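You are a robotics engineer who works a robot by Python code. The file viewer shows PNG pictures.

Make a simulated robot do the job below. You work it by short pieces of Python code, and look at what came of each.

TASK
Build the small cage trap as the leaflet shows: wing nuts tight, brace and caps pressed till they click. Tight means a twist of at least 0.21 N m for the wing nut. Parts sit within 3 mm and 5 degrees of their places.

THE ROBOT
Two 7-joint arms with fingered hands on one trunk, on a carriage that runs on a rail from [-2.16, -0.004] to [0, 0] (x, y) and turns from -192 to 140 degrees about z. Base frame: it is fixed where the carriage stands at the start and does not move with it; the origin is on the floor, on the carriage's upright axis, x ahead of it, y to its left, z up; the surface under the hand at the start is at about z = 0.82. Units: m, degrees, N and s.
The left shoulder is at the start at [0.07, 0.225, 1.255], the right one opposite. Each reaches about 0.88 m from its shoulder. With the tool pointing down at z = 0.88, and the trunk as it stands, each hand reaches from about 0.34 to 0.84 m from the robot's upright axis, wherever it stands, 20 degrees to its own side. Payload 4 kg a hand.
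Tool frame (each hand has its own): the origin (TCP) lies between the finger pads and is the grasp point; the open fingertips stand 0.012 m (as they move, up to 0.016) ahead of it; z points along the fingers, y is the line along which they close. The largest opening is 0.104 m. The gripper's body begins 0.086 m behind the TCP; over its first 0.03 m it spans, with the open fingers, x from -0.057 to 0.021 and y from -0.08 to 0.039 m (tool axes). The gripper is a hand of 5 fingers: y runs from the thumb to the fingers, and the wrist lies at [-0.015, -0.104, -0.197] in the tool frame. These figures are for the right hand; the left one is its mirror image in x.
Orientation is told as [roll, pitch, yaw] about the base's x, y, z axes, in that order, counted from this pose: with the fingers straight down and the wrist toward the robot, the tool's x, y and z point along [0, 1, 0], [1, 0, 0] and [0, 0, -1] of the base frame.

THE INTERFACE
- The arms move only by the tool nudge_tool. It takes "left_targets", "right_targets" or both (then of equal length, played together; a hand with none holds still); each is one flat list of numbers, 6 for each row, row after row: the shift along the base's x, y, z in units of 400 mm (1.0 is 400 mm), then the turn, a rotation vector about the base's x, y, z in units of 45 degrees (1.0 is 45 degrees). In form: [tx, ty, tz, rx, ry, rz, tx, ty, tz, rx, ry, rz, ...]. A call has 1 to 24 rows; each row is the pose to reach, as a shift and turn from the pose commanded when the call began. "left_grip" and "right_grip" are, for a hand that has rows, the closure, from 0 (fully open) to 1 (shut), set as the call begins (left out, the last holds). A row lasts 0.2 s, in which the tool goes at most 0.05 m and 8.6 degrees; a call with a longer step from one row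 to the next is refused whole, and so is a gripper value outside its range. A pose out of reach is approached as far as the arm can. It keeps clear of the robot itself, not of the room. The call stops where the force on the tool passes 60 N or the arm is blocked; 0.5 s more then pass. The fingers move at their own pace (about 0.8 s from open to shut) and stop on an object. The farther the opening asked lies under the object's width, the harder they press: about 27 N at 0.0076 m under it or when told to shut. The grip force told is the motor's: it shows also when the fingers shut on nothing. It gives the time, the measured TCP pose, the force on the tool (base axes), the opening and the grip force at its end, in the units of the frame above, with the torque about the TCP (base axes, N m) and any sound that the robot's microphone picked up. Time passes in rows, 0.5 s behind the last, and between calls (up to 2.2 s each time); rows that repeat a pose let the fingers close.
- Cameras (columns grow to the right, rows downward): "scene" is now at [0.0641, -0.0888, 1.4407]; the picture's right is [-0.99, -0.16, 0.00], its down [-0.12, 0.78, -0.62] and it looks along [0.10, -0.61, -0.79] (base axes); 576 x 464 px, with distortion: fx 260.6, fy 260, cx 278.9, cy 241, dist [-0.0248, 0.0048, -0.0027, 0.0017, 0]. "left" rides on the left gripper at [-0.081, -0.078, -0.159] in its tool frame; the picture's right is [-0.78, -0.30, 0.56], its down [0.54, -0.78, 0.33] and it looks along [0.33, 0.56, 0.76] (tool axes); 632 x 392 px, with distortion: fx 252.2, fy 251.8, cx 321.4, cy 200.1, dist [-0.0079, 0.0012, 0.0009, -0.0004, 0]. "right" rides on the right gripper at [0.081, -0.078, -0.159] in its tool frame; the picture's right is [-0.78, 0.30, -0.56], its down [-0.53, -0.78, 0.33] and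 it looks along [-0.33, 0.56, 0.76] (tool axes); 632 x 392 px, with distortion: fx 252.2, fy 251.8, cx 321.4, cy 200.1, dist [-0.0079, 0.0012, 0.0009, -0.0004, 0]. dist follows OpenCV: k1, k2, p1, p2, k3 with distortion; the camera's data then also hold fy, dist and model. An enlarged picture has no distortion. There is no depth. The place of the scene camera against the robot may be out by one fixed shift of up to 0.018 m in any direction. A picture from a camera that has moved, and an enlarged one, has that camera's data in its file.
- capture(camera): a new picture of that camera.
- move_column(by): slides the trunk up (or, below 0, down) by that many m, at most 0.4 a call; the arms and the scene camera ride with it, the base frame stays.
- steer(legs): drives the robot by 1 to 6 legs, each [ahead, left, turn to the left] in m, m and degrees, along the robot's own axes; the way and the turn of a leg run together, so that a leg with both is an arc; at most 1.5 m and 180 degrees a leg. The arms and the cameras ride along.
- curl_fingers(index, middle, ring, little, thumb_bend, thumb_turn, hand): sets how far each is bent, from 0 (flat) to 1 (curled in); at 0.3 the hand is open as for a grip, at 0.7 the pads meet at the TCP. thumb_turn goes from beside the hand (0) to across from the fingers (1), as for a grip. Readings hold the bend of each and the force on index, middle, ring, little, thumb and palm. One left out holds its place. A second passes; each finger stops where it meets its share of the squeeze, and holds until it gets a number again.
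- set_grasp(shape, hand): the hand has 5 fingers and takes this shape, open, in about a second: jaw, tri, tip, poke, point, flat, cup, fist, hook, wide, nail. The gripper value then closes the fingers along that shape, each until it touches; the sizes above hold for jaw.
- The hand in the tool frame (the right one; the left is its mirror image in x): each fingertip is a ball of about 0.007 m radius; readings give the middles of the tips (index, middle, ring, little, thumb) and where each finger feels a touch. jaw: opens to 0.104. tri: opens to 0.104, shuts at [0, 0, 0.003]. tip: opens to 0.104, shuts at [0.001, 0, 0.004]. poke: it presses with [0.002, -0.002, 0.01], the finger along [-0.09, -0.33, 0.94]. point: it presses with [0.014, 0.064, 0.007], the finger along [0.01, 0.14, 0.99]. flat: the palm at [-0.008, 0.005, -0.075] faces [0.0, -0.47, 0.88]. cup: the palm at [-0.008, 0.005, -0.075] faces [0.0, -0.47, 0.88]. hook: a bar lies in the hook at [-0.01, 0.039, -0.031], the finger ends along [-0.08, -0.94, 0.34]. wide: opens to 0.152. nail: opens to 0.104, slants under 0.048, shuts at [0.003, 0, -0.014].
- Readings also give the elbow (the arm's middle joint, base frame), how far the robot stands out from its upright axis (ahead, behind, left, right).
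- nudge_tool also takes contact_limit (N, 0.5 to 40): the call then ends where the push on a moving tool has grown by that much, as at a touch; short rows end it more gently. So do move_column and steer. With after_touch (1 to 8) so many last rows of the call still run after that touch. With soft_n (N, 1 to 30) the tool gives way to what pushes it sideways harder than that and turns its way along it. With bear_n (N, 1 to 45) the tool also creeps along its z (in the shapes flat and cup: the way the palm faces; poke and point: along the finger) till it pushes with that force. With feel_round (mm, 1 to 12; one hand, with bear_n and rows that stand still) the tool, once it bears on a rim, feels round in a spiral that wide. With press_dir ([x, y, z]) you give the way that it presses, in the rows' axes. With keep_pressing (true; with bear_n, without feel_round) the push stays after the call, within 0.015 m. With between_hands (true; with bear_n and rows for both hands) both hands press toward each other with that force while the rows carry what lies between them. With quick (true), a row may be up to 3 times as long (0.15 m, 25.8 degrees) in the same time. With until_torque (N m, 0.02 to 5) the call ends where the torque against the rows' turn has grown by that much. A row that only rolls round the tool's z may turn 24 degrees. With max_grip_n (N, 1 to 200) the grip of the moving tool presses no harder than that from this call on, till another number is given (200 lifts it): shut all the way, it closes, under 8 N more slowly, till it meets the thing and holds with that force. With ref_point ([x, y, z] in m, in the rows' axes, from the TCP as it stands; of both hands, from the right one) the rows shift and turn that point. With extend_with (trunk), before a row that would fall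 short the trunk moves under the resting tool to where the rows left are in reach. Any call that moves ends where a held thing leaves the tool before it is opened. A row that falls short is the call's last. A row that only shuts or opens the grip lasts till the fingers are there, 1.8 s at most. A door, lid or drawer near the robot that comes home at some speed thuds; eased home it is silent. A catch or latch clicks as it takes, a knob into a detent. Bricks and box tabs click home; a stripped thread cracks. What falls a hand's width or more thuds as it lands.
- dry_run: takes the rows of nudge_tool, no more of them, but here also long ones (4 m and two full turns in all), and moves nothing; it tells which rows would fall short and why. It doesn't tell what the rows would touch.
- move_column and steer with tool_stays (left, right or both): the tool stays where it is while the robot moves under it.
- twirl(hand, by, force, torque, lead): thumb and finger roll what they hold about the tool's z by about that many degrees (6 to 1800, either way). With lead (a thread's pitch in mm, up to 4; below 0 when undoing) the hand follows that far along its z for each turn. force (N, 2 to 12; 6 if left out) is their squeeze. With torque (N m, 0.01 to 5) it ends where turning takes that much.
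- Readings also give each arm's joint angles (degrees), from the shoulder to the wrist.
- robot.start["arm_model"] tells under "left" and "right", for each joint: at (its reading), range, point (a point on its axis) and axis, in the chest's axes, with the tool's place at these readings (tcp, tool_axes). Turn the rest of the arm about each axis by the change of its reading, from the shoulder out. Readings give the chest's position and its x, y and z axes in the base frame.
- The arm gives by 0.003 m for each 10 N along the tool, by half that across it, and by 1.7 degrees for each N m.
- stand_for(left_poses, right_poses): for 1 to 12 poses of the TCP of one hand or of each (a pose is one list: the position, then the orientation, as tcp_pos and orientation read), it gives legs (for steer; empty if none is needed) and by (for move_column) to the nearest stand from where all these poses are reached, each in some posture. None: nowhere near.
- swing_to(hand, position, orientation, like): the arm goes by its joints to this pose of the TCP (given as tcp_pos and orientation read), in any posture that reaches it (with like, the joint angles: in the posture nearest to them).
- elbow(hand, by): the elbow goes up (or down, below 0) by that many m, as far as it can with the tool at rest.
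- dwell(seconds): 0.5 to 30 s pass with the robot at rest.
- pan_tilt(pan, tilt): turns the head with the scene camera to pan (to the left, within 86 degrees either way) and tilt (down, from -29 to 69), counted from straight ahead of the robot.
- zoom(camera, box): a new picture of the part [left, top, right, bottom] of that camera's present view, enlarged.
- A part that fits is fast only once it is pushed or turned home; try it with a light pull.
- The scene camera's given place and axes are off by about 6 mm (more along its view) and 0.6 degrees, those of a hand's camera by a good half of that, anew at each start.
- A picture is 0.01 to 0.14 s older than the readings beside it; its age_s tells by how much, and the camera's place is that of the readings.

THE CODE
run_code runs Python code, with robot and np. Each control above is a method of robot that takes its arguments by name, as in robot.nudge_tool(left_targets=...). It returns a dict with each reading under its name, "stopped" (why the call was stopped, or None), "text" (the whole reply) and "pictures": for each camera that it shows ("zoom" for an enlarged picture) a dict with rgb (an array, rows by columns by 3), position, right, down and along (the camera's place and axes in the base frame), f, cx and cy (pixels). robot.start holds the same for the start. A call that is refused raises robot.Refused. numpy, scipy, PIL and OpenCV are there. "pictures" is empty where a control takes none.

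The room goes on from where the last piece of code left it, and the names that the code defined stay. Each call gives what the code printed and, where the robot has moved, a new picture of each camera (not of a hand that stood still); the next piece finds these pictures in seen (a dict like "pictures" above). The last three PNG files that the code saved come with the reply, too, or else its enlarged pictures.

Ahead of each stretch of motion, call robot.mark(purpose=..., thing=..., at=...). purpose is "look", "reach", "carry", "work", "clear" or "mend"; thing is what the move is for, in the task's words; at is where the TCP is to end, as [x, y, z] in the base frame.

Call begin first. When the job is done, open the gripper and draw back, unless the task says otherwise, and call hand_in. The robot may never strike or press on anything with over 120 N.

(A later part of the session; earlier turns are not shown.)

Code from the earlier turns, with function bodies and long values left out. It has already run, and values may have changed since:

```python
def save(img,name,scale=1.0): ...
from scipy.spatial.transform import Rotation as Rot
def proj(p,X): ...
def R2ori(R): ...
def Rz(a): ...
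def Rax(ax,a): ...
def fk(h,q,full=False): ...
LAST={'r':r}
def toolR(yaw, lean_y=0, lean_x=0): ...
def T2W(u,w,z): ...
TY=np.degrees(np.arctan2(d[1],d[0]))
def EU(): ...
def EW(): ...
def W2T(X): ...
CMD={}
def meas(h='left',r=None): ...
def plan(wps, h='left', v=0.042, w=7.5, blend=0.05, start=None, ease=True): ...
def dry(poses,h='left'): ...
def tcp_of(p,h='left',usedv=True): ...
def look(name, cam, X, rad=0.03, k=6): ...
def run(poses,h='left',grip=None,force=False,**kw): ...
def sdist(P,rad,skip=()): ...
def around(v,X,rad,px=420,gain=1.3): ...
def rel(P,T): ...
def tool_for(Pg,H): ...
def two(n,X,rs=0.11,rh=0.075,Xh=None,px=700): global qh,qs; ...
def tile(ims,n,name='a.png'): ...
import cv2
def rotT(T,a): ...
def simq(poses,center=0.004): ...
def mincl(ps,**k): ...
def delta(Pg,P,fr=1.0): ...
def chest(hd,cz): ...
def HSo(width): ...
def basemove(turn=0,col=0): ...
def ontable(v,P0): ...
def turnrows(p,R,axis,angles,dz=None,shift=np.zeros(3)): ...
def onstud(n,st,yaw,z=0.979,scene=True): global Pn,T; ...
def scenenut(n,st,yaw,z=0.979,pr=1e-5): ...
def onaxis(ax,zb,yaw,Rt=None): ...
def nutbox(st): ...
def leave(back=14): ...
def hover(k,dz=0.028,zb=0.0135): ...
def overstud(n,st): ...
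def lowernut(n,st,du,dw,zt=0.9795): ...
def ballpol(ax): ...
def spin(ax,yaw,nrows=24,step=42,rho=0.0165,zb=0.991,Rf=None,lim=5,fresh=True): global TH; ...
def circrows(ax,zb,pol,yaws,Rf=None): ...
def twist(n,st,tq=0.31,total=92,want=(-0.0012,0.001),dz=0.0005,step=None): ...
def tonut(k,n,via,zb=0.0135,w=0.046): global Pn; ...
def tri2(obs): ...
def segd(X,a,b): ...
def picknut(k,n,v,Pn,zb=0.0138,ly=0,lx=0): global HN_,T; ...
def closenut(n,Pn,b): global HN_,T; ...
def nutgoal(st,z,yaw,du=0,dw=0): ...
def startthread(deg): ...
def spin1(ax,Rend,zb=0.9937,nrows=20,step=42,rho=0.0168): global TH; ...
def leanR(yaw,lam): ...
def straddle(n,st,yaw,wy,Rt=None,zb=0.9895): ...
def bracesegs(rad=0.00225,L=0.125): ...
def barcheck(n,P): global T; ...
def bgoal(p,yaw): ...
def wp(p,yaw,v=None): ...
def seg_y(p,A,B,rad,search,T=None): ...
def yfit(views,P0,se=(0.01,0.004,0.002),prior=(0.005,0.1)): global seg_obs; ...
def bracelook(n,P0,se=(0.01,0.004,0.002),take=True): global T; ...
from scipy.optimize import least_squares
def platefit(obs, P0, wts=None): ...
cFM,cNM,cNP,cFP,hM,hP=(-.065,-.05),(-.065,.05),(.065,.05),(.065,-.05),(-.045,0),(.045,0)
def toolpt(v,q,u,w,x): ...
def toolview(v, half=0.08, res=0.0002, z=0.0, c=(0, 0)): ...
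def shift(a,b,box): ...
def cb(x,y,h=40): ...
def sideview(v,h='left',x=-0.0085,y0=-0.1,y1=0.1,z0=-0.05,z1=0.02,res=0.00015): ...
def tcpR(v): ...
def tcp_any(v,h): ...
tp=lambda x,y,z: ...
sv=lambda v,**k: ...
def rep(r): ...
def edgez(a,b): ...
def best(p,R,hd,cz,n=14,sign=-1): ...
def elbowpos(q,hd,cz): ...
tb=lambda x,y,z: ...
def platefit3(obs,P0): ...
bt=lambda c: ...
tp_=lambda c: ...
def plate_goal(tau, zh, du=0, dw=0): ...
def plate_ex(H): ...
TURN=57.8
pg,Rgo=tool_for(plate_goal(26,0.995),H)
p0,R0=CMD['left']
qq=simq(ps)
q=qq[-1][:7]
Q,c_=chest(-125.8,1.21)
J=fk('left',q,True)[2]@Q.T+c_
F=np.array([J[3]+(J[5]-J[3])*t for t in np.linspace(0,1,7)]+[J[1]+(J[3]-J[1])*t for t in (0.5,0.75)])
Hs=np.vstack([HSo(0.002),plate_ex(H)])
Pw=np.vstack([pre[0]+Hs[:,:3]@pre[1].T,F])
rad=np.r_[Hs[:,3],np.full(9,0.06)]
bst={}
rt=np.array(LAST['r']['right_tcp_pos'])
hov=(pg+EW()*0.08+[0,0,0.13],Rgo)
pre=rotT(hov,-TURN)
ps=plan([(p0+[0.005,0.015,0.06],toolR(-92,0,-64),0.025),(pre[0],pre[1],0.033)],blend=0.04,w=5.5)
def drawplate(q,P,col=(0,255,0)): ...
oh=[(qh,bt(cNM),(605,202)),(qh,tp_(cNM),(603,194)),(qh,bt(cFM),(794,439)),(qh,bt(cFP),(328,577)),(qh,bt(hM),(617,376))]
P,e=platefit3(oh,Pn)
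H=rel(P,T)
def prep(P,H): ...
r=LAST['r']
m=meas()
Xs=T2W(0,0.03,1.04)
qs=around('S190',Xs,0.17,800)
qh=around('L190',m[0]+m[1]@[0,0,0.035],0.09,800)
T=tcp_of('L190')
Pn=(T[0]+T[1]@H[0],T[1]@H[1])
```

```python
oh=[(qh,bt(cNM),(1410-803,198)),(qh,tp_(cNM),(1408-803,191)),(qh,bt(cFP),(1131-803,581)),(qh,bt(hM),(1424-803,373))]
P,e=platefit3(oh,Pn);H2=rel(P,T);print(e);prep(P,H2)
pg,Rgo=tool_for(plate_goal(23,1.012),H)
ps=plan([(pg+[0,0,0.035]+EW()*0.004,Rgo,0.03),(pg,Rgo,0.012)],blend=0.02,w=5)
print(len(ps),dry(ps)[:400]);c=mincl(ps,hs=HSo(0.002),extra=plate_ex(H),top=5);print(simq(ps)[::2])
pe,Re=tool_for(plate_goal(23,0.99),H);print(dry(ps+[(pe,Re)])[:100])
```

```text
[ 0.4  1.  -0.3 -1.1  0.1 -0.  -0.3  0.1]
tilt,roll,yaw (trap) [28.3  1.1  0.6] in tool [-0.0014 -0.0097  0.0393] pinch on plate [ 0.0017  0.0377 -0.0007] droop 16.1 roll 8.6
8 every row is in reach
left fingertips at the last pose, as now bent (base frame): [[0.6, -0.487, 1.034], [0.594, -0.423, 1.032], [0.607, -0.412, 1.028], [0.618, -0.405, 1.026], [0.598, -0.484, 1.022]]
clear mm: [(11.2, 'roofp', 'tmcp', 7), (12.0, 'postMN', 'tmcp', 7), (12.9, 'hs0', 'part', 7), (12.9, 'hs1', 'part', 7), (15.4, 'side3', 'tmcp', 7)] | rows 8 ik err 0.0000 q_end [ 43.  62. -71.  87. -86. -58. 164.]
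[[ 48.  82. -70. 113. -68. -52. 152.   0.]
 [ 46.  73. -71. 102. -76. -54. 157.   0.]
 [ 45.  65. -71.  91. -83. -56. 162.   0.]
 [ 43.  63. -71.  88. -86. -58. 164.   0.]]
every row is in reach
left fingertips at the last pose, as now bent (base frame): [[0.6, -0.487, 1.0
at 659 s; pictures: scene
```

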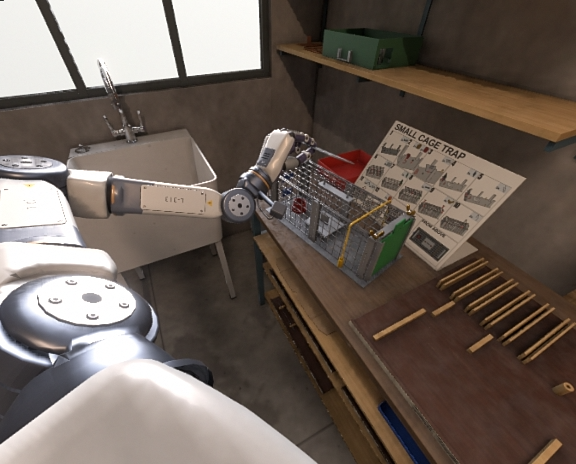

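```python
r=run(ps);rep(r)
m=meas()
Xs=T2W(0,0.01,1.003)
two('191',Xs,rs=0.10,rh=0.085,px=800)
T=tcp_of('L191');Pn=(T[0]+T[1]@H[0],T[1]@H[1])
def ds(q,im):
    q=dict(q,rgb=im)
    for u in(-0.045,0.045):
        for z in (0.9775,0.998):
            c=proj(q,T2W(u,0,z))[0];cv2.circle(im,(int(round(c[0])),int(round(c[1]))),2,(255,0,0),-1)
    return im
tile([ds(qs,drawplate(qs,Pn)),ds(qh,drawplate(qh,Pn))],2,'a.png')
```

```text
t 661.1 stop: None | p [0.5992, -0.4845, 1.0271] o [-49.1, -78.6, -26.3] F [-0.2, -0.2, -1.0] T [0.05, -0.02, 0.0] w 0.001 gf 14.4 ff [13.0, 0.0, 0.0, 0.0, 13.9, 0.0] q [44.2, 62.2, -72.6, 87.5, -85.0, -58.5, 163.3] cz 1.2074 | left joints allow a turn about the tool's z of: [130.0, -230.0]
   meas-cmd mm [-1.2 -1.9 -0.7] deg [0.4  0.12 0.37]
  tips [[5.9, 4.2], [-1.7, -59.9], [-5.0, -66.1], [-6.0, 2.4]] touch [[2.6, 2.8], None, None, None, [-0.9, 3.4]]
at 661 s; pictures: scene, left, a.png
```

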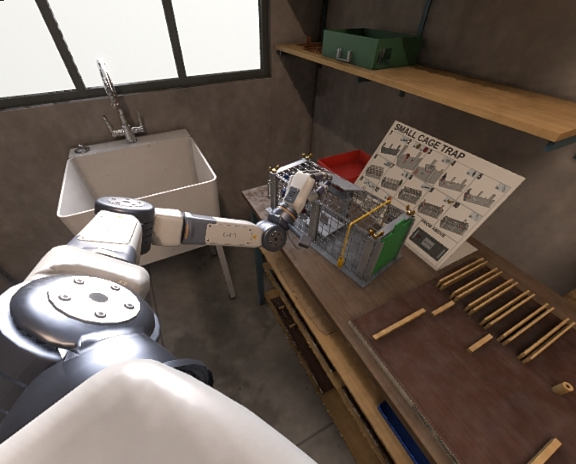

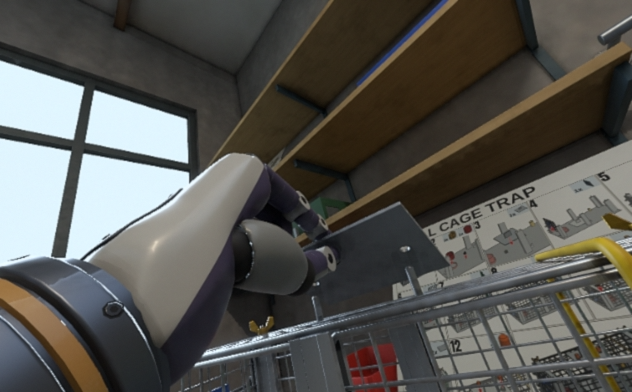

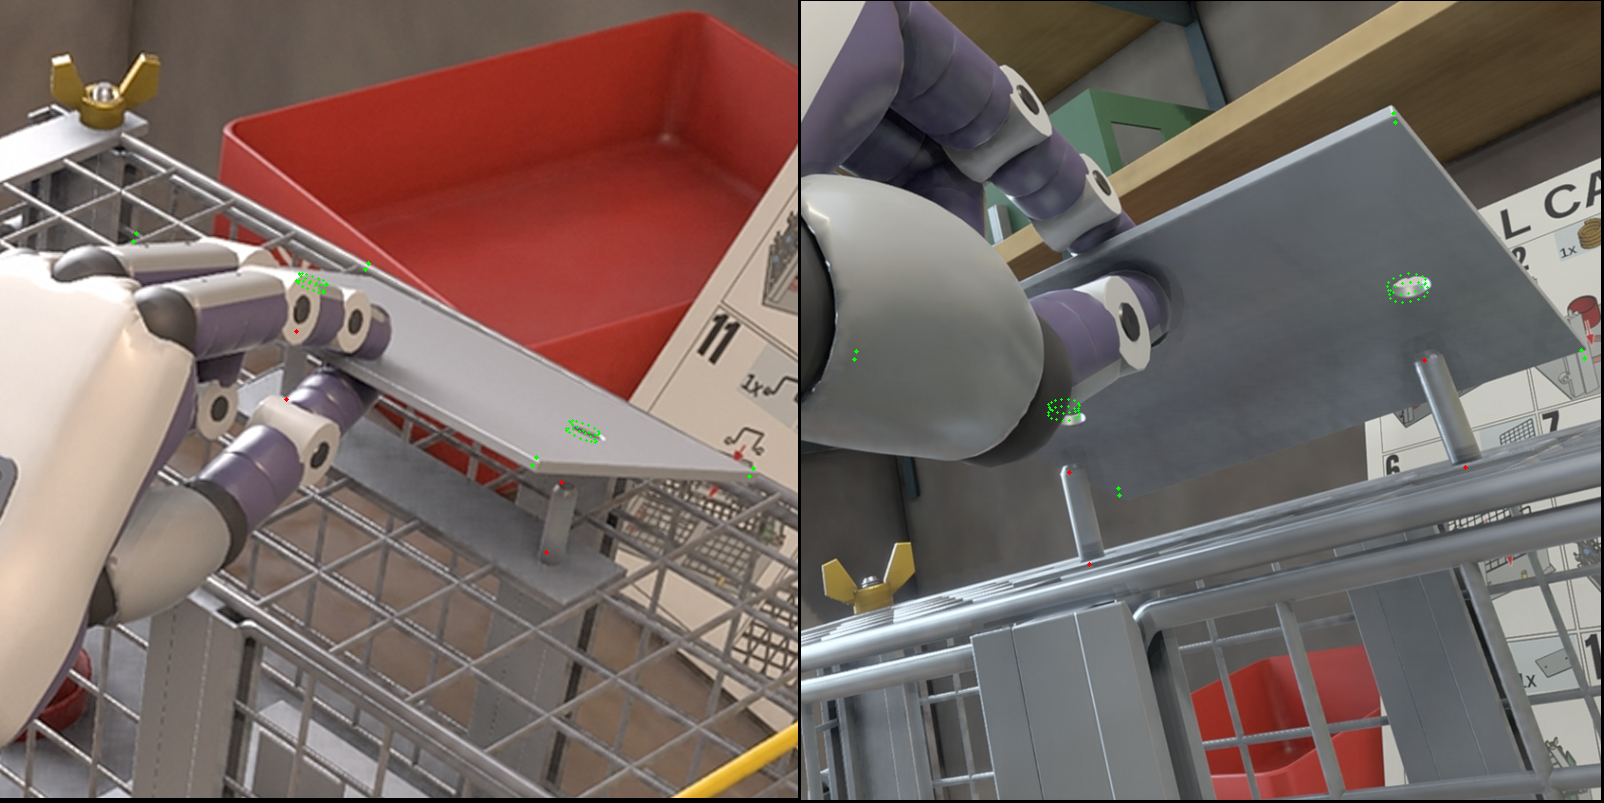

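```python
def zooms(v,pts,rad,px=400,gain=1.3):
    qs_=[around(v,X,rad,px,gain) for X in pts]
    ims=[]
    for q in qs_:
        im=q['rgb'].copy()
        for k in range(0,px,50):
            cv2.line(im,(k,0),(k,6),(255,255,0),1);cv2.line(im,(0,k),(6,k),(255,255,0),1)
        ims.append(im)
    return qs_,ims
W=lambda P,a:P[0]+P[1]@np.array(a)
ptsH=[W(Pn,bt(hM)),W(Pn,bt(hP)),W(Pn,bt(cNM)),W(Pn,bt(cFM)),W(Pn,bt(cFP)),T2W(-0.045,0,0.995),T2W(0.045,0,0.995),T2W(-0.045,0,0.98)]
zh_,ims=zooms('L191',ptsH,0.008,400,1.5);tile(ims,4,'a.png')
ptsS=[W(Pn,tp_(hM)),W(Pn,tp_(cNM)),W(Pn,tp_(cFM)),W(Pn,tp_(cFP)),T2W(-0.045,0,0.995),T2W(-0.045,0,0.98)]
zs_,ims=zooms('S191',ptsS,0.012,400);z2,im2=zooms('S190',[T2W(-0.045,0,0.995),T2W(0.045,0,0.995)],0.012,400);tile(ims+im2,4,'b.png')
```

```text
at 661 s; pictures: a.png, b.png
```

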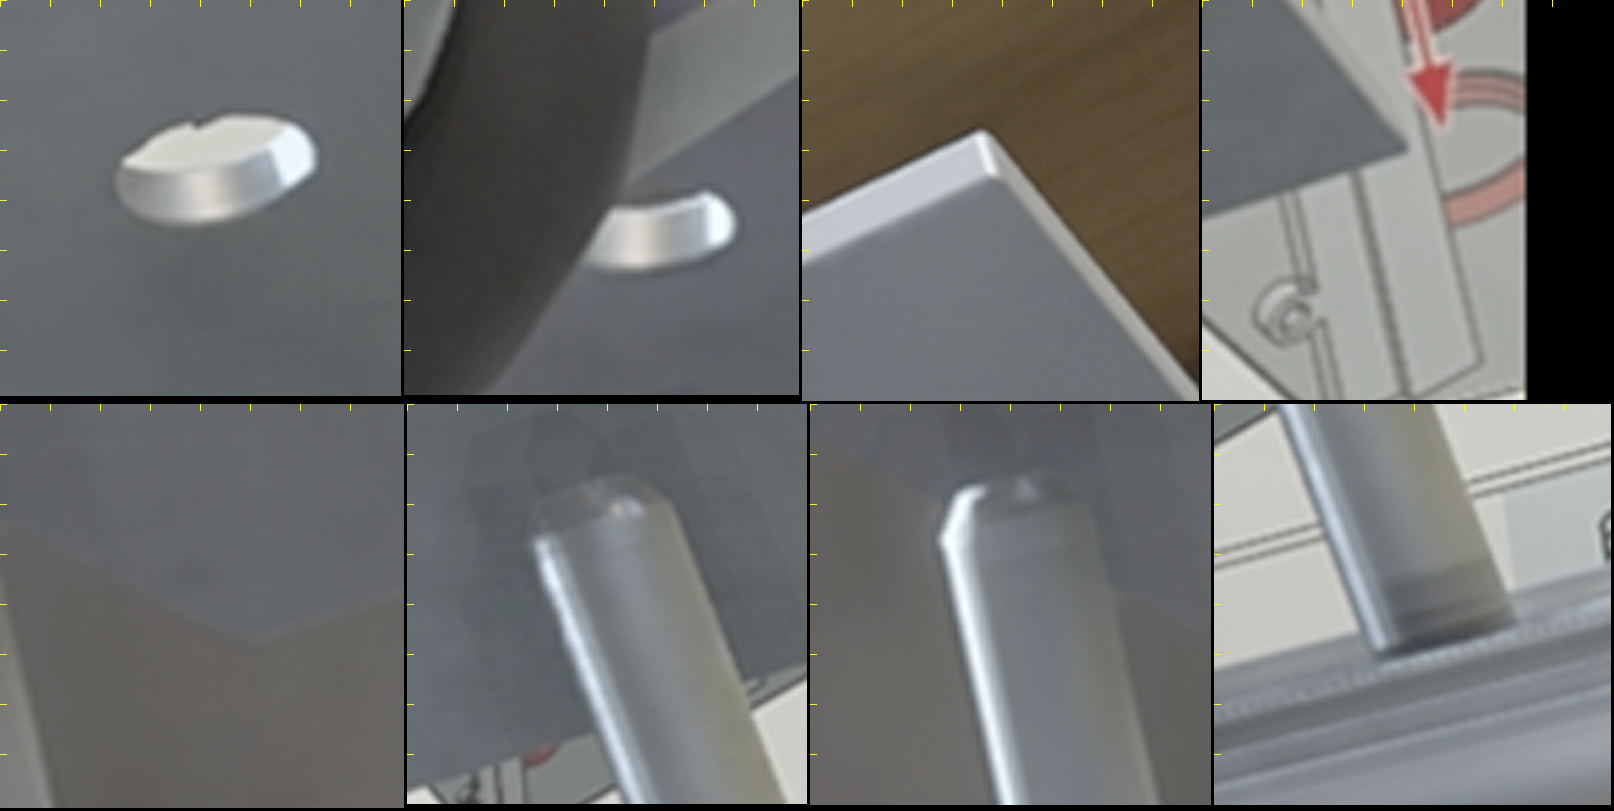

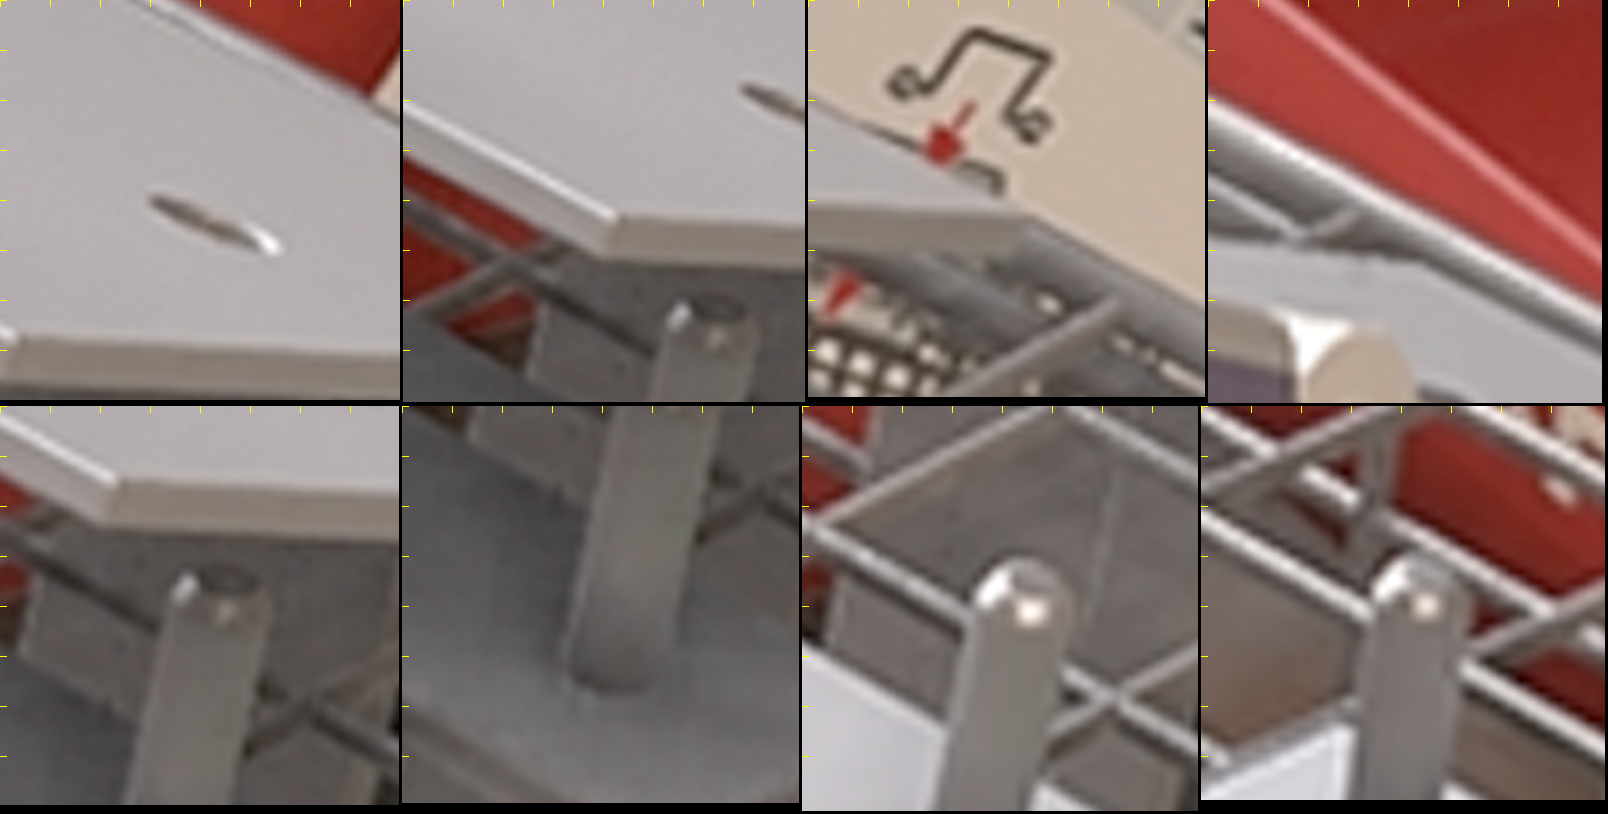

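```python
def offs(qs_,n):
    o=[];y=0
    for k in range(0,len(qs_),n):
        g=qs_[k:k+n];x=0
        for q in g:o.append((x,y));x+=q['rgb'].shape[1]+3
        y+=max(q['rgb'].shape[0] for q in g)+3
    return o
def jointfit(obs,P0,sig={'h':(0.002,0.4),'s':(0.003,0.2)},verbose=True):
    # obs: (cam,q,kind,pt,uv,sigma_mm); kind 'p' on the part, 'w' world
    cams=sorted({o[0] for o in obs})
    def model(x):
        P=(P0[0]+x[:3],Rot.from_rotvec(x[3:6]).as_matrix()@P0[1]);out=[]
        for cam,q,kind,pt,uv,sg in obs:
            i=6+6*cams.index(cam);X=P[0]+P[1]@np.array(pt) if kind=='p' else np.array(pt)
            c0=P0[0];X=c0+Rot.from_rotvec(x[i+3:i+6]).as_matrix()@(X-c0)+x[i:i+3]
            d=(X-q['position'])@q['along'];out.append((proj(q,X)[0]-np.array(uv))*d/q['f']*1000/sg)
        return P,out
    def f(x):
        pr=[np.r_[x[6+6*k:9+6*k]/sig[c[0]][0],np.degrees(x[9+6*k:12+6*k])/sig[c[0]][1]] for k,c in enumerate(cams)]
        return np.concatenate(model(x)[1]+pr)
    s=least_squares(f,np.zeros(6+6*len(cams)),x_scale=([.001]*3+[.01]*3)*(1+len(cams)));P,out=model(s.x)
    cov=np.linalg.inv(s.jac.T@s.jac)
    if verbose:
        print('res',[np.round(o,1).tolist() for o in out]);print('sd mm',np.round(np.sqrt(np.diag(cov))[:3]*1000,2),'deg',np.round(np.degrees(np.sqrt(np.diag(cov))[3:6]),2))
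        for k,c in enumerate(cams):print(c,np.round(s.x[6+6*k:9+6*k]*1000,1),np.round(np.degrees(s.x[9+6*k:12+6*k]),2))
    return P
oa=offs(zh_,4);ob=offs(zs_+z2,4);zb=zs_+z2
def OH(i,kind,pt,uv,sg=0.2):return('h',zh_[i],kind,pt,(uv[0]-oa[i][0],uv[1]-oa[i][1]),sg)
def OS(i,kind,pt,uv,sg=0.25):return('s',zb[i],kind,pt,(uv[0]-ob[i][0],uv[1]-ob[i][1]),sg)
sM,sP=T2W(-0.045,0,0.998),T2W(0.045,0,0.998)
b25=lambda c:(c[0],c[1],-0.0023)
obs=[OH(0,'p',b25(hM),(216.5,170)),OH(1,'p',b25(hP),(633,229),0.3),OH(2,'p',b25(cNM),(1000,175)),OH(2,'p',tp_(cNM),(985,128)),OH(3,'p',b25(cFM),(1409,149)),OH(4,'p',b25(cFP),(257,645),0.3),
OH(5,'w',sM,(592,494)),OH(6,'w',sP,(1013,480)),
OS(0,'p',tp_(hM),(216,226)),OS(1,'p',tp_(cNM),(620,217)),OS(1,'p',b25(cNM),(605,257)),OS(2,'p',tp_(cFM),(1027,213)),OS(2,'p',b25(cFM),(1013,252)),OS(3,'p',tp_(cFP),(1420,264),0.6),OS(4,'w',sM,(226,580)),OS(6,'w',sM,(1028,578)),OS(7,'w',sP,(1425,574))]
P=jointfit(obs,Pn)
def holes(P):
    for h in (hM,hP): 
        X=W(P,b25(h));print('hole u,w,z mm',np.round((np.array(W2T(X))-[h[0],0,0])*1000,1))
holes(P);T=meas();prep(P,rel(P,T))
```

```text
res [[-0.5, 0.1], [0.3, -0.1], [0.1, -0.5], [0.4, 0.7], [1.0, 0.0], [-1.0, -0.1], [-1.1, -0.8], [0.5, 0.5], [-0.7, -0.3], [-0.2, 0.2], [-0.3, -0.8], [0.9, 0.3], [0.2, -0.5], [-0.5, 0.3], [-0.3, 0.2], [0.1, 0.8], [0.6, -0.2]]
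sd mm [0.26 0.32 0.16] deg [0.21 0.16 0.18]
h [-0.2 -1.5  1.4] [-0.06 -0.03 -0.03]
s [-0.5 -1.2 -1.2] [ 0.04 -0.13  0.21]
hole u,w,z mm [  -1.8   -0.9 1011. ]
hole u,w,z mm [  -1.9   -0.3 1008.4]
tilt,roll,yaw (trap) [23.2  1.6  0.4] in tool [-0.0009 -0.0104  0.0403] pinch on plate [ 0.001   0.0388 -0.    ] droop 16.0 roll 7.3
at 661 s; pictures: none, as the robot has not moved
```

```python
def pgoal(tau,zh,du=0,dw=0.0004):
    R=Rz(TY)@Rax([1,0,0],tau);return T2W(du,dw,zh)+R@np.array([0,0,0.0023]),R
T=meas();Hm=rel(P,T)
p1,R1=delta(pgoal(21.5,1.0015),P)
ps=plan([(p1,R1,0.004)],w=1.5)
print(len(ps),np.round((p1-CMD['left'][0])*1000,1))
r=run(ps);rep(r)
T=meas();Pn=(T[0]+T[1]@Hm[0],T[1]@Hm[1]);holes(Pn)
two('192',T2W(0,0.01,1.0),rs=0.10,rh=0.085,px=800)
tile([qs['rgb'],qh['rgb']],2,'c.png')
def zset(n,Pn):
    global zh_,zb,oa,ob
    ptsH=[W(Pn,b25(hM)),W(Pn,b25(hP)),W(Pn,b25(cNM)),W(Pn,b25(cFM)),W(Pn,b25(cFP)),T2W(-0.045,0,0.995),T2W(0.045,0,0.995)]
    zh_,ims=zooms('L'+n,ptsH,0.008,400,1.5)
    ptsS=[W(Pn,tp_(hM)),W(Pn,tp_(cNM)),W(Pn,tp_(cFM)),T2W(-0.045,0,0.98)]
    zb,im2=zooms('S'+n,ptsS,0.012,400)
    tile(ims,4,'a.png');tile(im2,4,'b.png');oa=offs(zh_,4);ob=offs(zb,4)
zset('192',Pn)
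```

```text
4 [ 1.3  1.8 -9.4]
t 663.1 stop: None | p [0.601, -0.4806, 1.0194] o [-54.3, -81.2, -21.8] F [0.5, 0.2, -1.9] T [0.06, -0.03, 0.0] w 0.0011 gf 14.3 ff [13.2, 0.0, 0.1, 0.0, 14.3, 0.1] q [43.4, 61.0, -73.3, 84.3, -89.2, -61.5, 166.2] cz 1.2074 | left joints allow a turn about the tool's z of: [130.0, -240.0]
   meas-cmd mm [-0.7  0.3  1. ] deg [-0.14  0.1   0.1 ]
  tips [[5.9, 4.2], [-1.7, -59.9], [-5.0, -66.1], [-6.0, 2.4]] touch [[1.4, 3.1], None, None, None, [-0.7, 2.9]]
hole u,w,z mm [   0.8    2.4 1003.6]
hole u,w,z mm [   0.7    2.  1003.4]
at 663 s; pictures: scene, left, c.png, a.png, b.png
```

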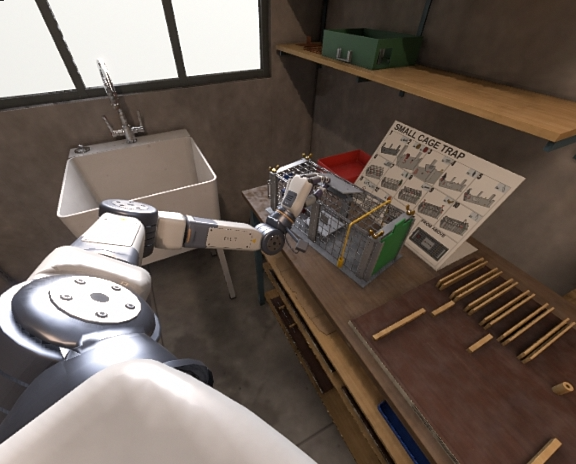

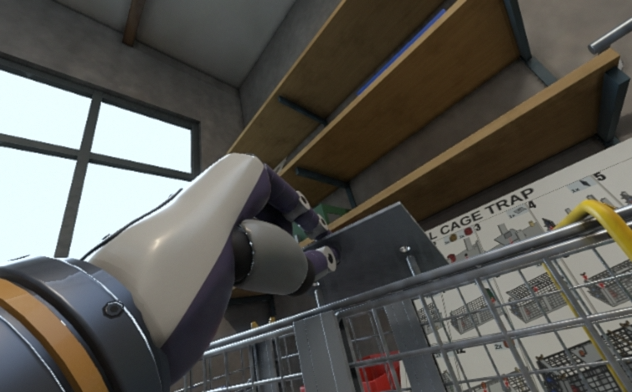

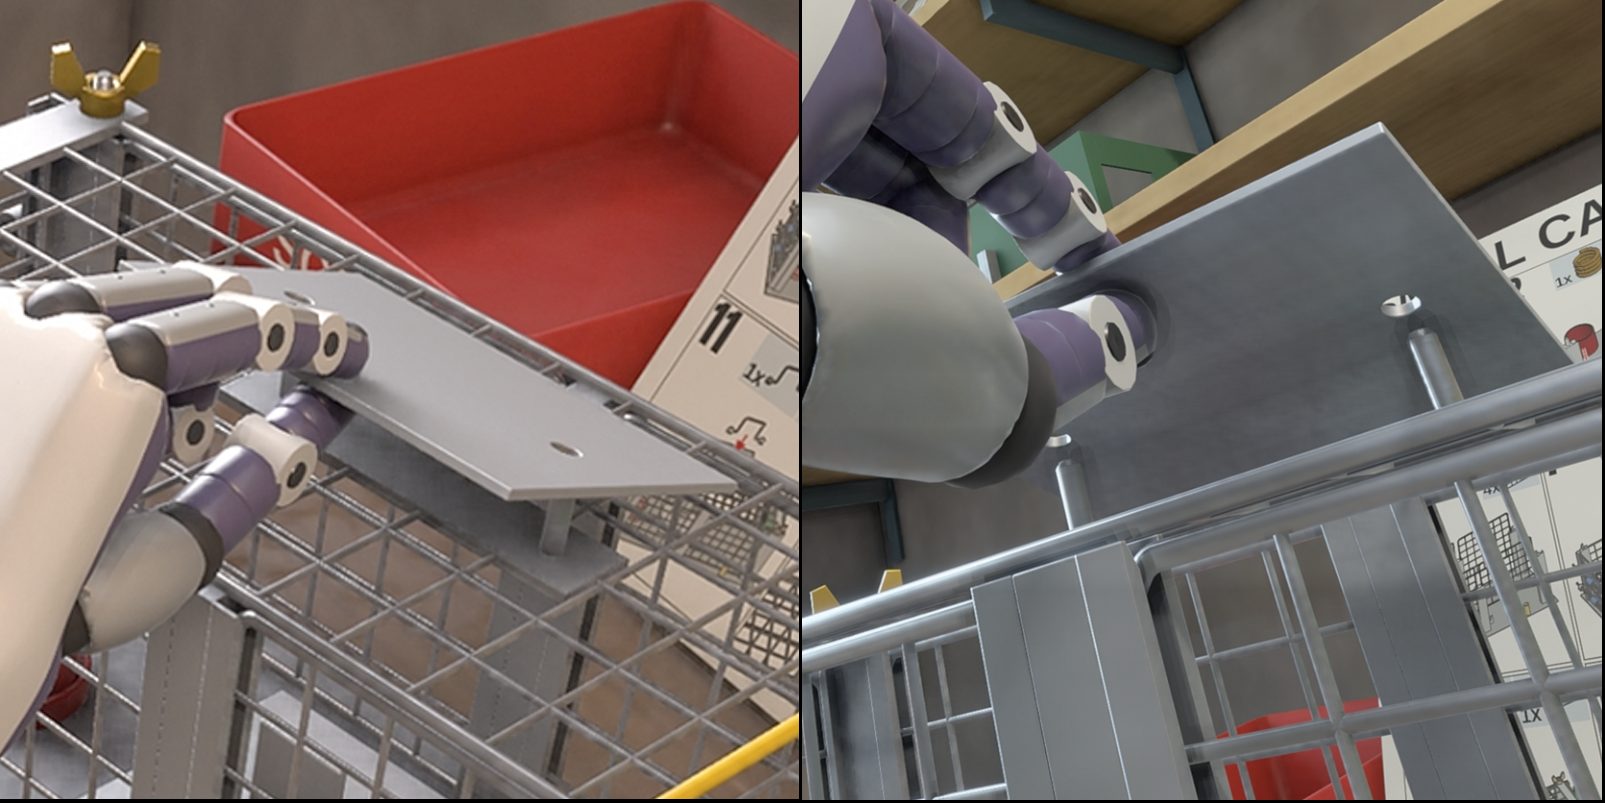

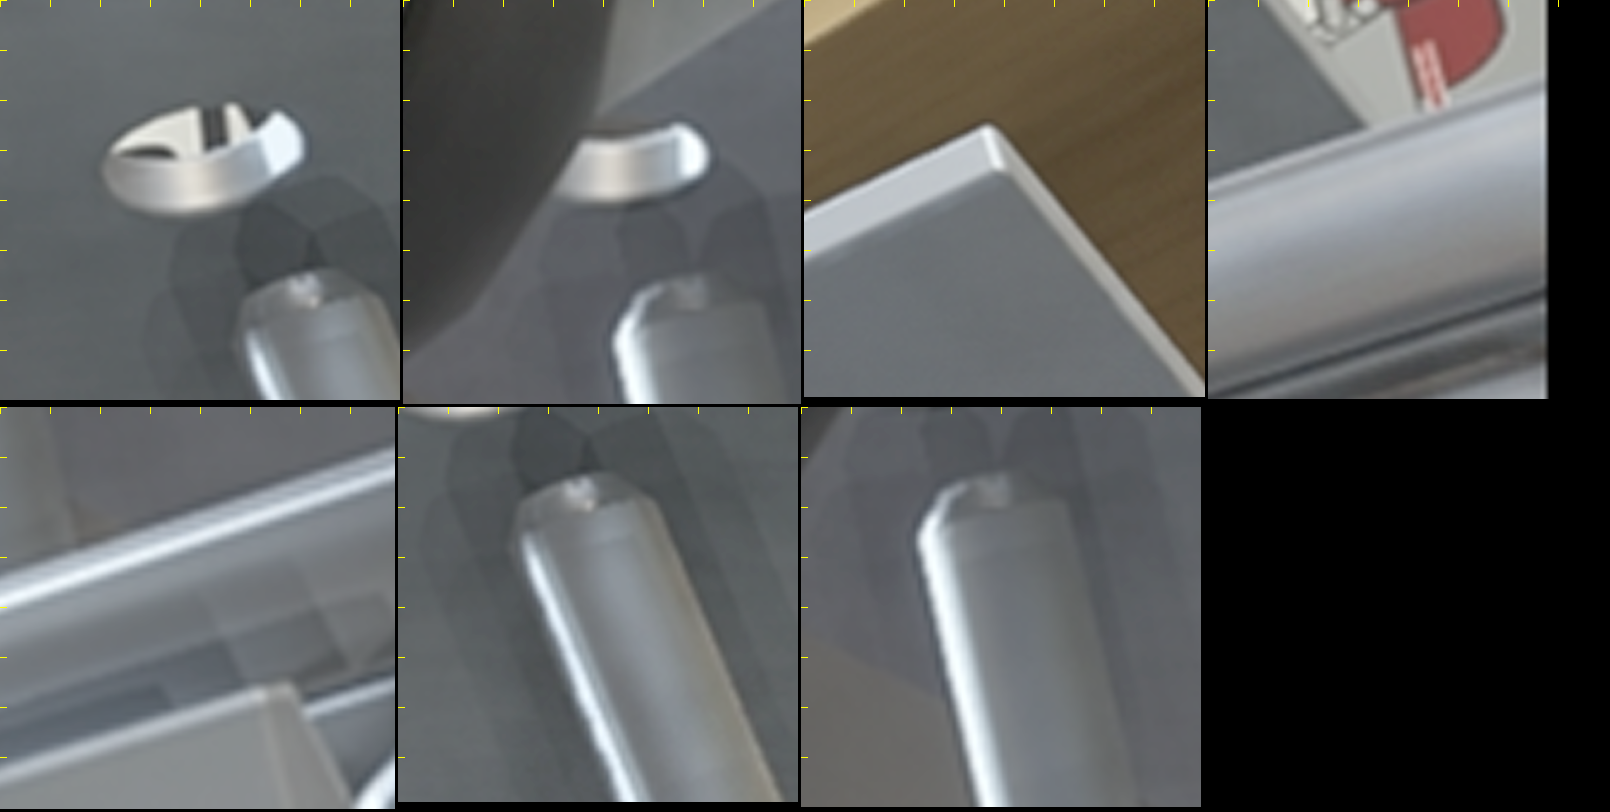

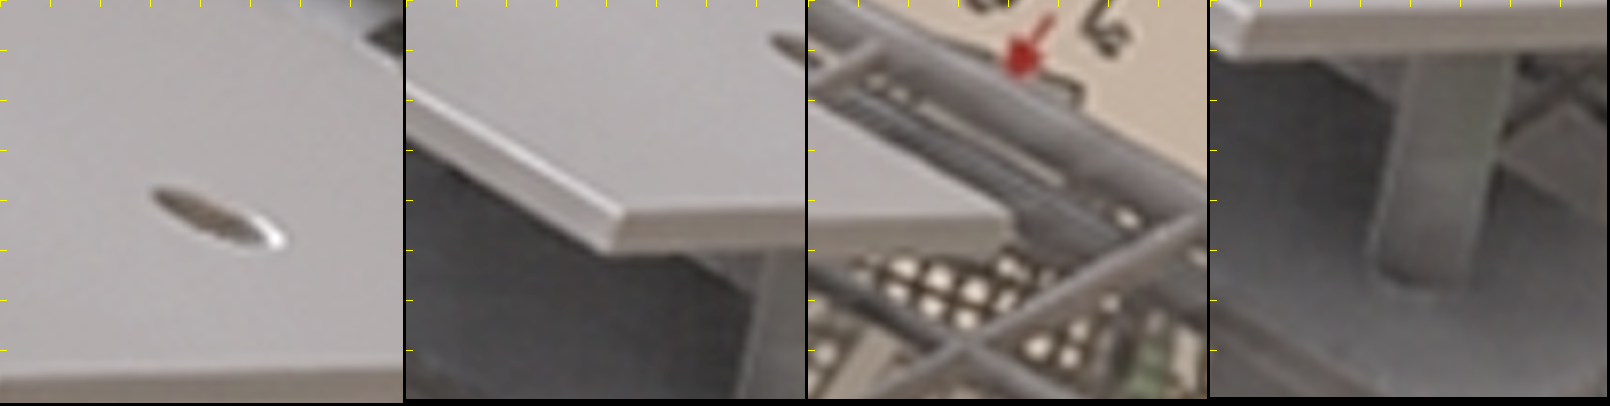

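```python
studS=[o for o in obs if o[0]=='s' and o[2]=='w']
obs2=[OH(0,'p',b25(hM),(204,158)),OH(1,'p',b25(hP),(606,164),0.3),OH(2,'p',b25(cNM),(1001,171)),OH(2,'p',tp_(cNM),(989,124)),
OH(5,'w',sM,(576,490)),OH(6,'w',sP,(987,482)),
OS(0,'p',tp_(hM),(218,218)),OS(1,'p',tp_(cNM),(624,212)),OS(1,'p',b25(cNM),(609,253)),OS(2,'p',tp_(cFM),(1012,210)),OS(2,'p',b25(cFM),(998,248)),
('s',qs,'p',tp_(hP),(299,297),0.4),('s',qs,'p',tp_(cNP),(120,262),0.4),OS(3,'w',T2W(-0.045,0,0.978),(1421,268),0.4)]+studS
P=jointfit(obs2,Pn);holes(P);T=meas();Hm=rel(P,T);prep(P,Hm)
```

```text
res [[-0.5, 0.8], [-0.3, -0.4], [0.4, -0.7], [0.0, 0.4], [-0.1, -0.4], [0.4, 0.3], [-0.7, -0.0], [-0.0, 0.7], [-0.1, -0.8], [1.2, 0.5], [0.5, -0.3], [-0.3, 0.7], [-0.4, -0.6], [0.1, -3.8], [-0.6, 0.7], [-0.3, 1.2], [0.4, 0.4]]
sd mm [0.25 0.28 0.18] deg [0.22 0.17 0.18]
h [-1.2  0.2  1.5] [-0.07 -0.11 -0.18]
s [-0.4 -1.2 -1.4] [ 0.09 -0.09  0.17]
hole u,w,z mm [   1.3    2.2 1003.4]
hole u,w,z mm [   1.3    1.8 1003.3]
tilt,roll,yaw (trap) [20.9  0.1 -0.2] in tool [-0.0004 -0.0105  0.0405] pinch on plate [0.0005 0.0391 0.0001] droop 15.9 roll 7.3
at 663 s; pictures: none, as the robot has not moved
```

```python
def predP():
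    T=meas();return (T[0]+T[1]@Hm[0],T[1]@Hm[1])
T=meas();p1,R1=delta(pgoal(21,0.9992),P)
p0=CMD['left'][0];d=p1-p0;print(np.round(d*1000,1))
r=run([(p0+d*[0.8,0.8,0.5],R1),(p1,R1)]);Pn=predP();holes(Pn)
hm=np.array(W2T(W(Pn,(0,0,-0.0023))))
if abs(hm[0])<0.0009 and abs(hm[1]-0.0004)<0.0009:
    p0=CMD['left'][0];dz=hm[2]-0.9935
    r=run([(p0-[0,0,dz*k/3],R1) for k in(1,2,3)],contact_limit=3);Pn=predP();holes(Pn)
rep(r)
two('193',T2W(0,0.01,1.0),rs=0.10,rh=0.085,px=800)
tile([qs['rgb'],qh['rgb']],2,'c.png')
zset('193',Pn)
```

```text
[-1.1 -1.9 -4.1]
t 663.9 stop: None | p [0.5997, -0.4825, 1.0142] o [-54.3, -81.2, -21.6] F [0.0, -0.5, -0.3] T [0.01, 0.01, 0.01] w 0.0015 gf 13.9 ff [14.0, 0.1, 0.0, 0.1, 14.9, 0.0] q [44.7, 60.5, -75.4, 83.5, -88.7, -62.4, 166.4] cz 1.206 | left joints allow a turn about the tool's z of: [130.0, -240.0]
   meas-cmd mm [-0.9  0.2 -0.1] deg [-0.26  0.15  0.08]
hole u,w,z mm [ -0.3   0.4 998.2]
hole u,w,z mm [ -0.3   0.4 998.1]
t 664.9 stop: None | p [0.6006, -0.4822, 1.0095] o [-54.3, -81.2, -21.6] F [0.7, -0.3, -0.4] T [0.05, 0.03, 0.0] w 0.0015 gf 13.9 ff [13.9, 0.1, 0.1, 0.1, 14.8, 0.0] q [44.5, 60.1, -75.5, 82.8, -89.1, -62.8, 166.8] cz 1.206 | left joints allow a turn about the tool's z of: [130.0, -240.0]
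   meas-cmd mm [ 0.   0.5 -0.2] deg [-0.26  0.15  0.08]
hole u,w,z mm [  0.7   0.5 993.5]
hole u,w,z mm [  0.7   0.5 993.4]
  tips [[4.6, 4.0], [-1.7, -59.9], [-5.0, -66.1], [-6.0, 2.4]] touch [[2.3, 3.5], None, None, None, [-1.5, 3.8]]
at 665 s; pictures: scene, left, c.png, a.png, b.png
```

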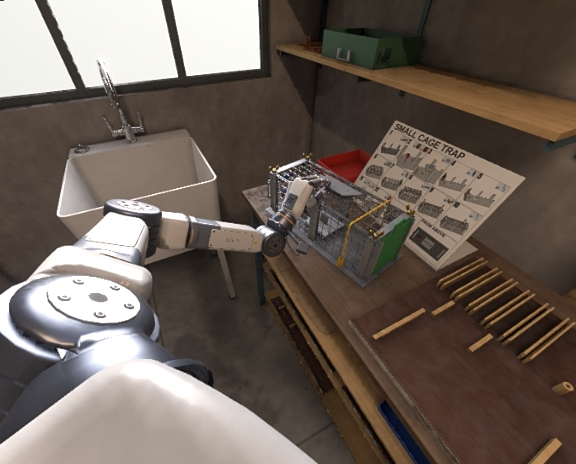

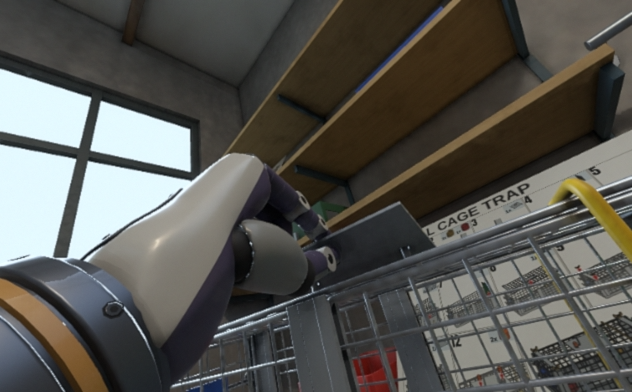

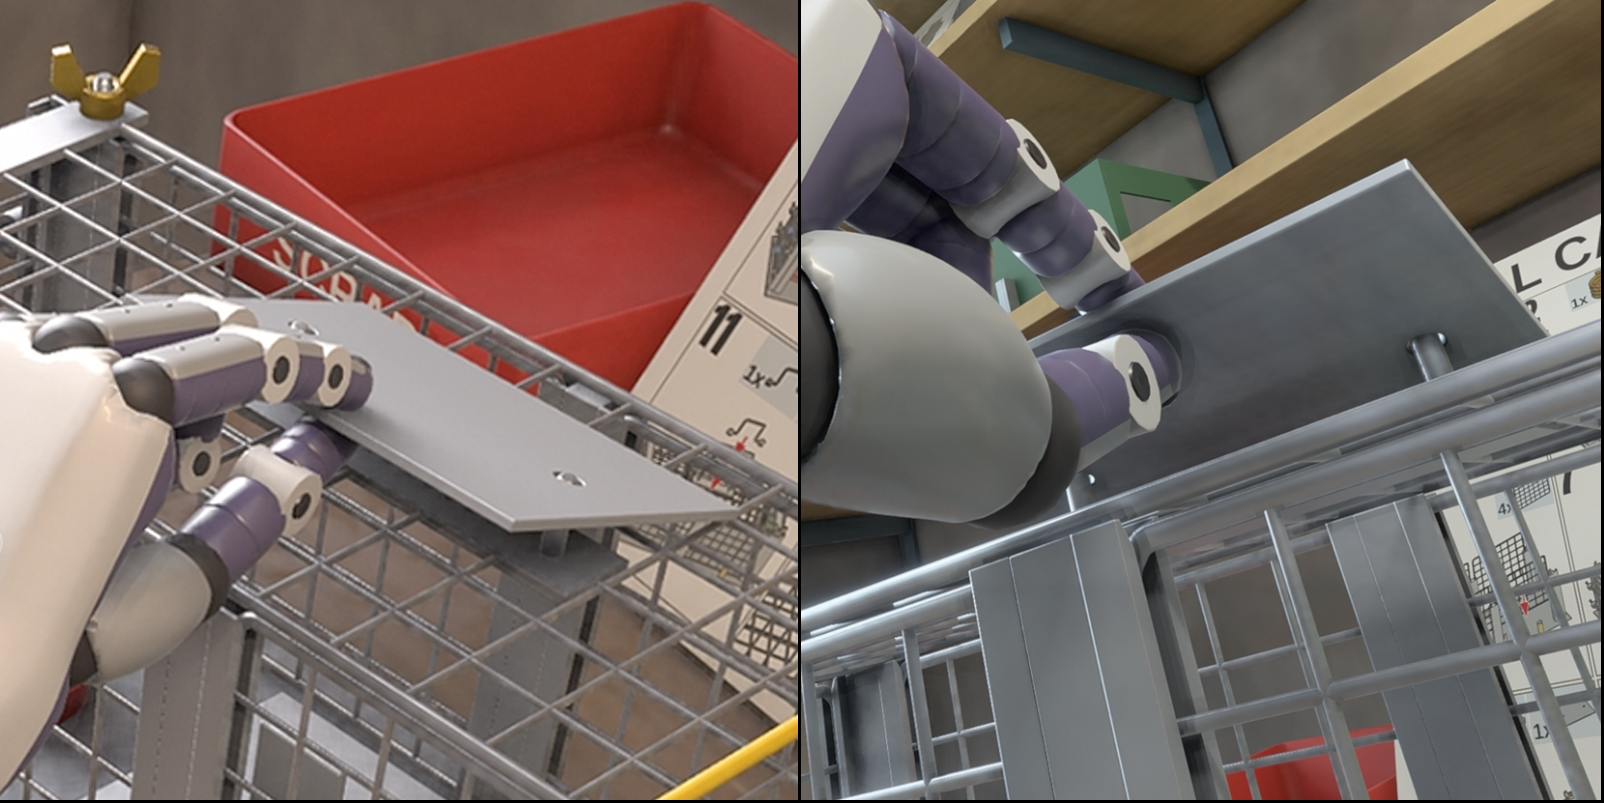

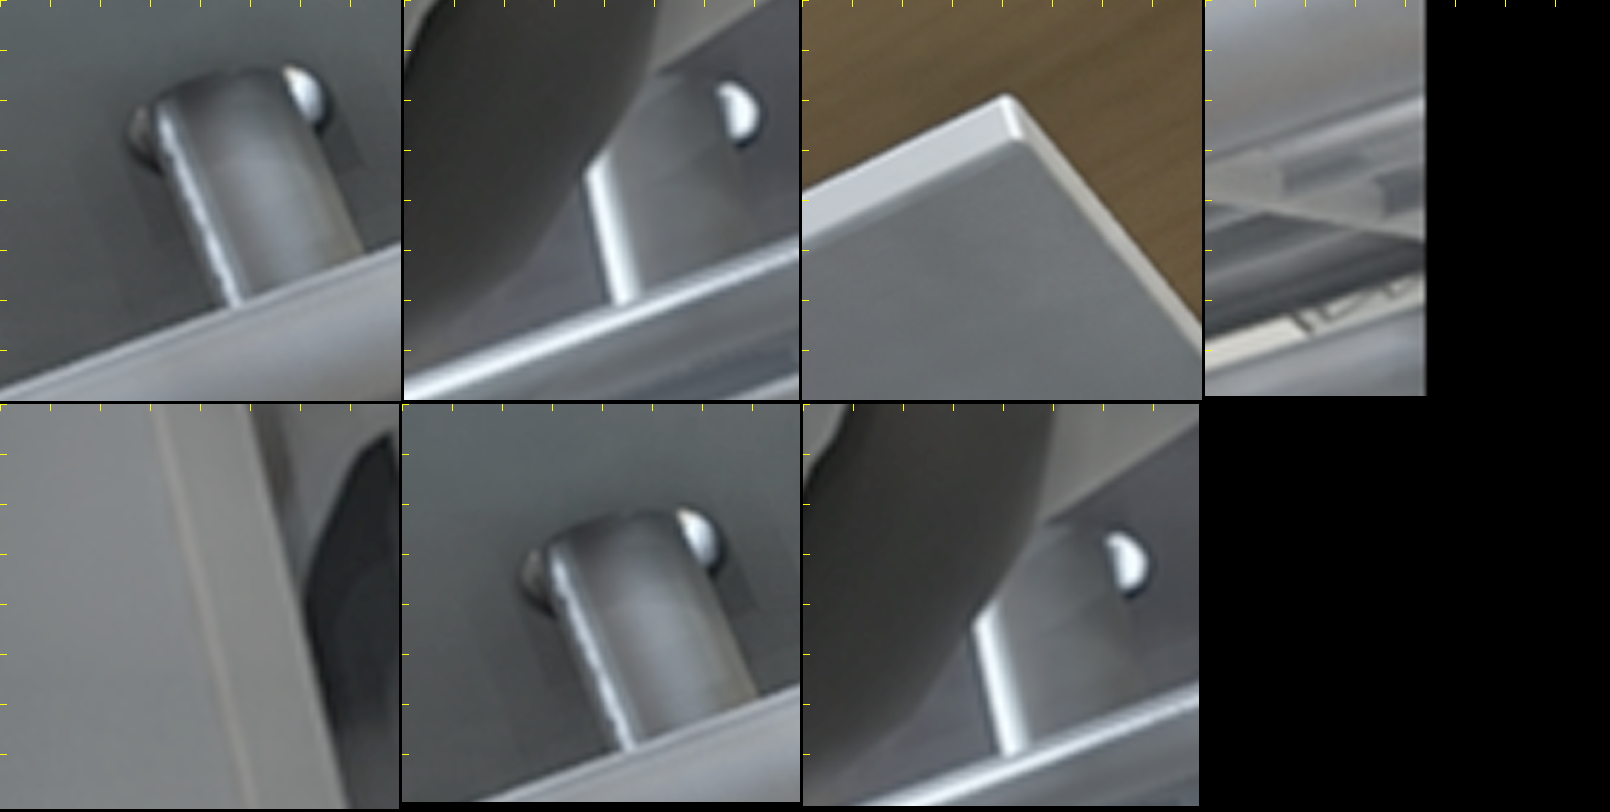

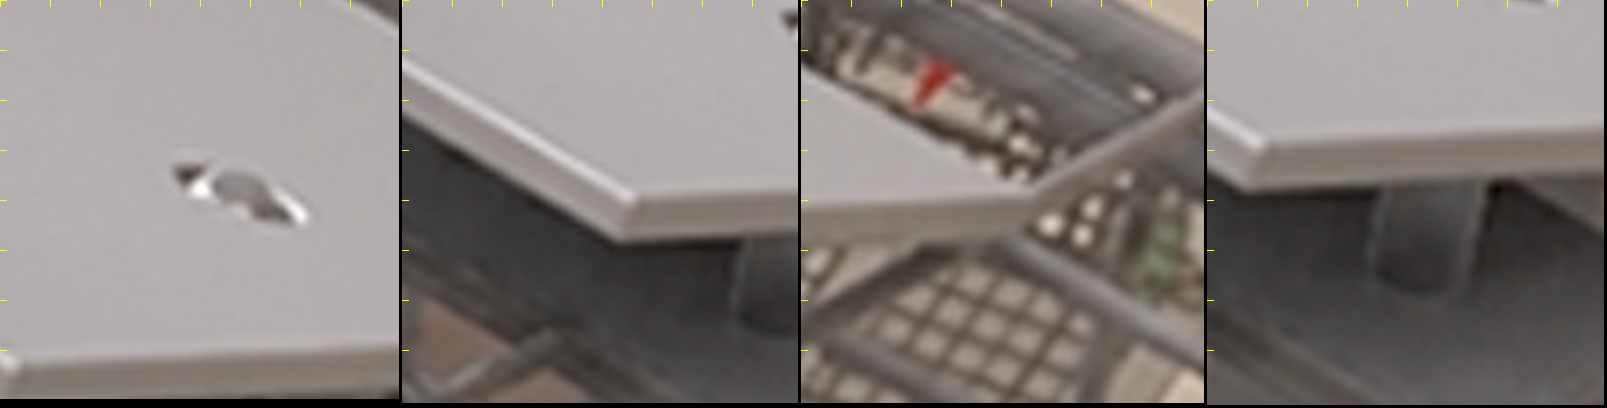

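```python
p0,R0=CMD['left'];piv=p0+R0@np.array([0,0,0.003])
ps=[]
for k in (0.2,0.45,0.7,0.88,1.0):
    Rk=Rax(EU(),11*k)@R0
    ps.append((piv+EW()*0.0012*k-np.array([0,0,0.009*k])-Rk@np.array([0,0,0.003]),Rk))
print('tool z elev',np.degrees(np.arcsin(R0[2,2])),np.degrees(np.arcsin(ps[-1][1][2,2])))
r=run(ps,contact_limit=3);rep(r)
two('194',T2W(0,0.01,0.995),rs=0.10,rh=0.085,px=800)
tile([qs['rgb'],qh['rgb']],2,'c.png')
```

```text
tool z elev -5.338425787038624 -16.332601166686253
t 666.2 stop: None | p [0.6007, -0.4817, 1.0015] o [-20.9, -72.6, -54.3] F [-0.4, 0.6, 0.1] T [0.0, 0.02, -0.02] w 0.0019 gf 14.1 ff [12.8, 0.0, 0.1, 0.0, 13.3, 0.0] q [45.7, 65.1, -75.1, 90.1, -80.9, -51.1, 159.5] cz 1.206 | left joints allow a turn about the tool's z of: [120.0, -230.0]
   meas-cmd mm [ 0.3 -0.   0.2] deg [-0.06 -0.23  0.04]
  tips [[5.0, 2.7], [-1.7, -59.9], [-5.0, -66.1], [-7.5, 3.0]] touch [[0.9, 2.9], None, None, None, [-2.2, 1.8]]
at 666 s; pictures: scene, left, c.png
```

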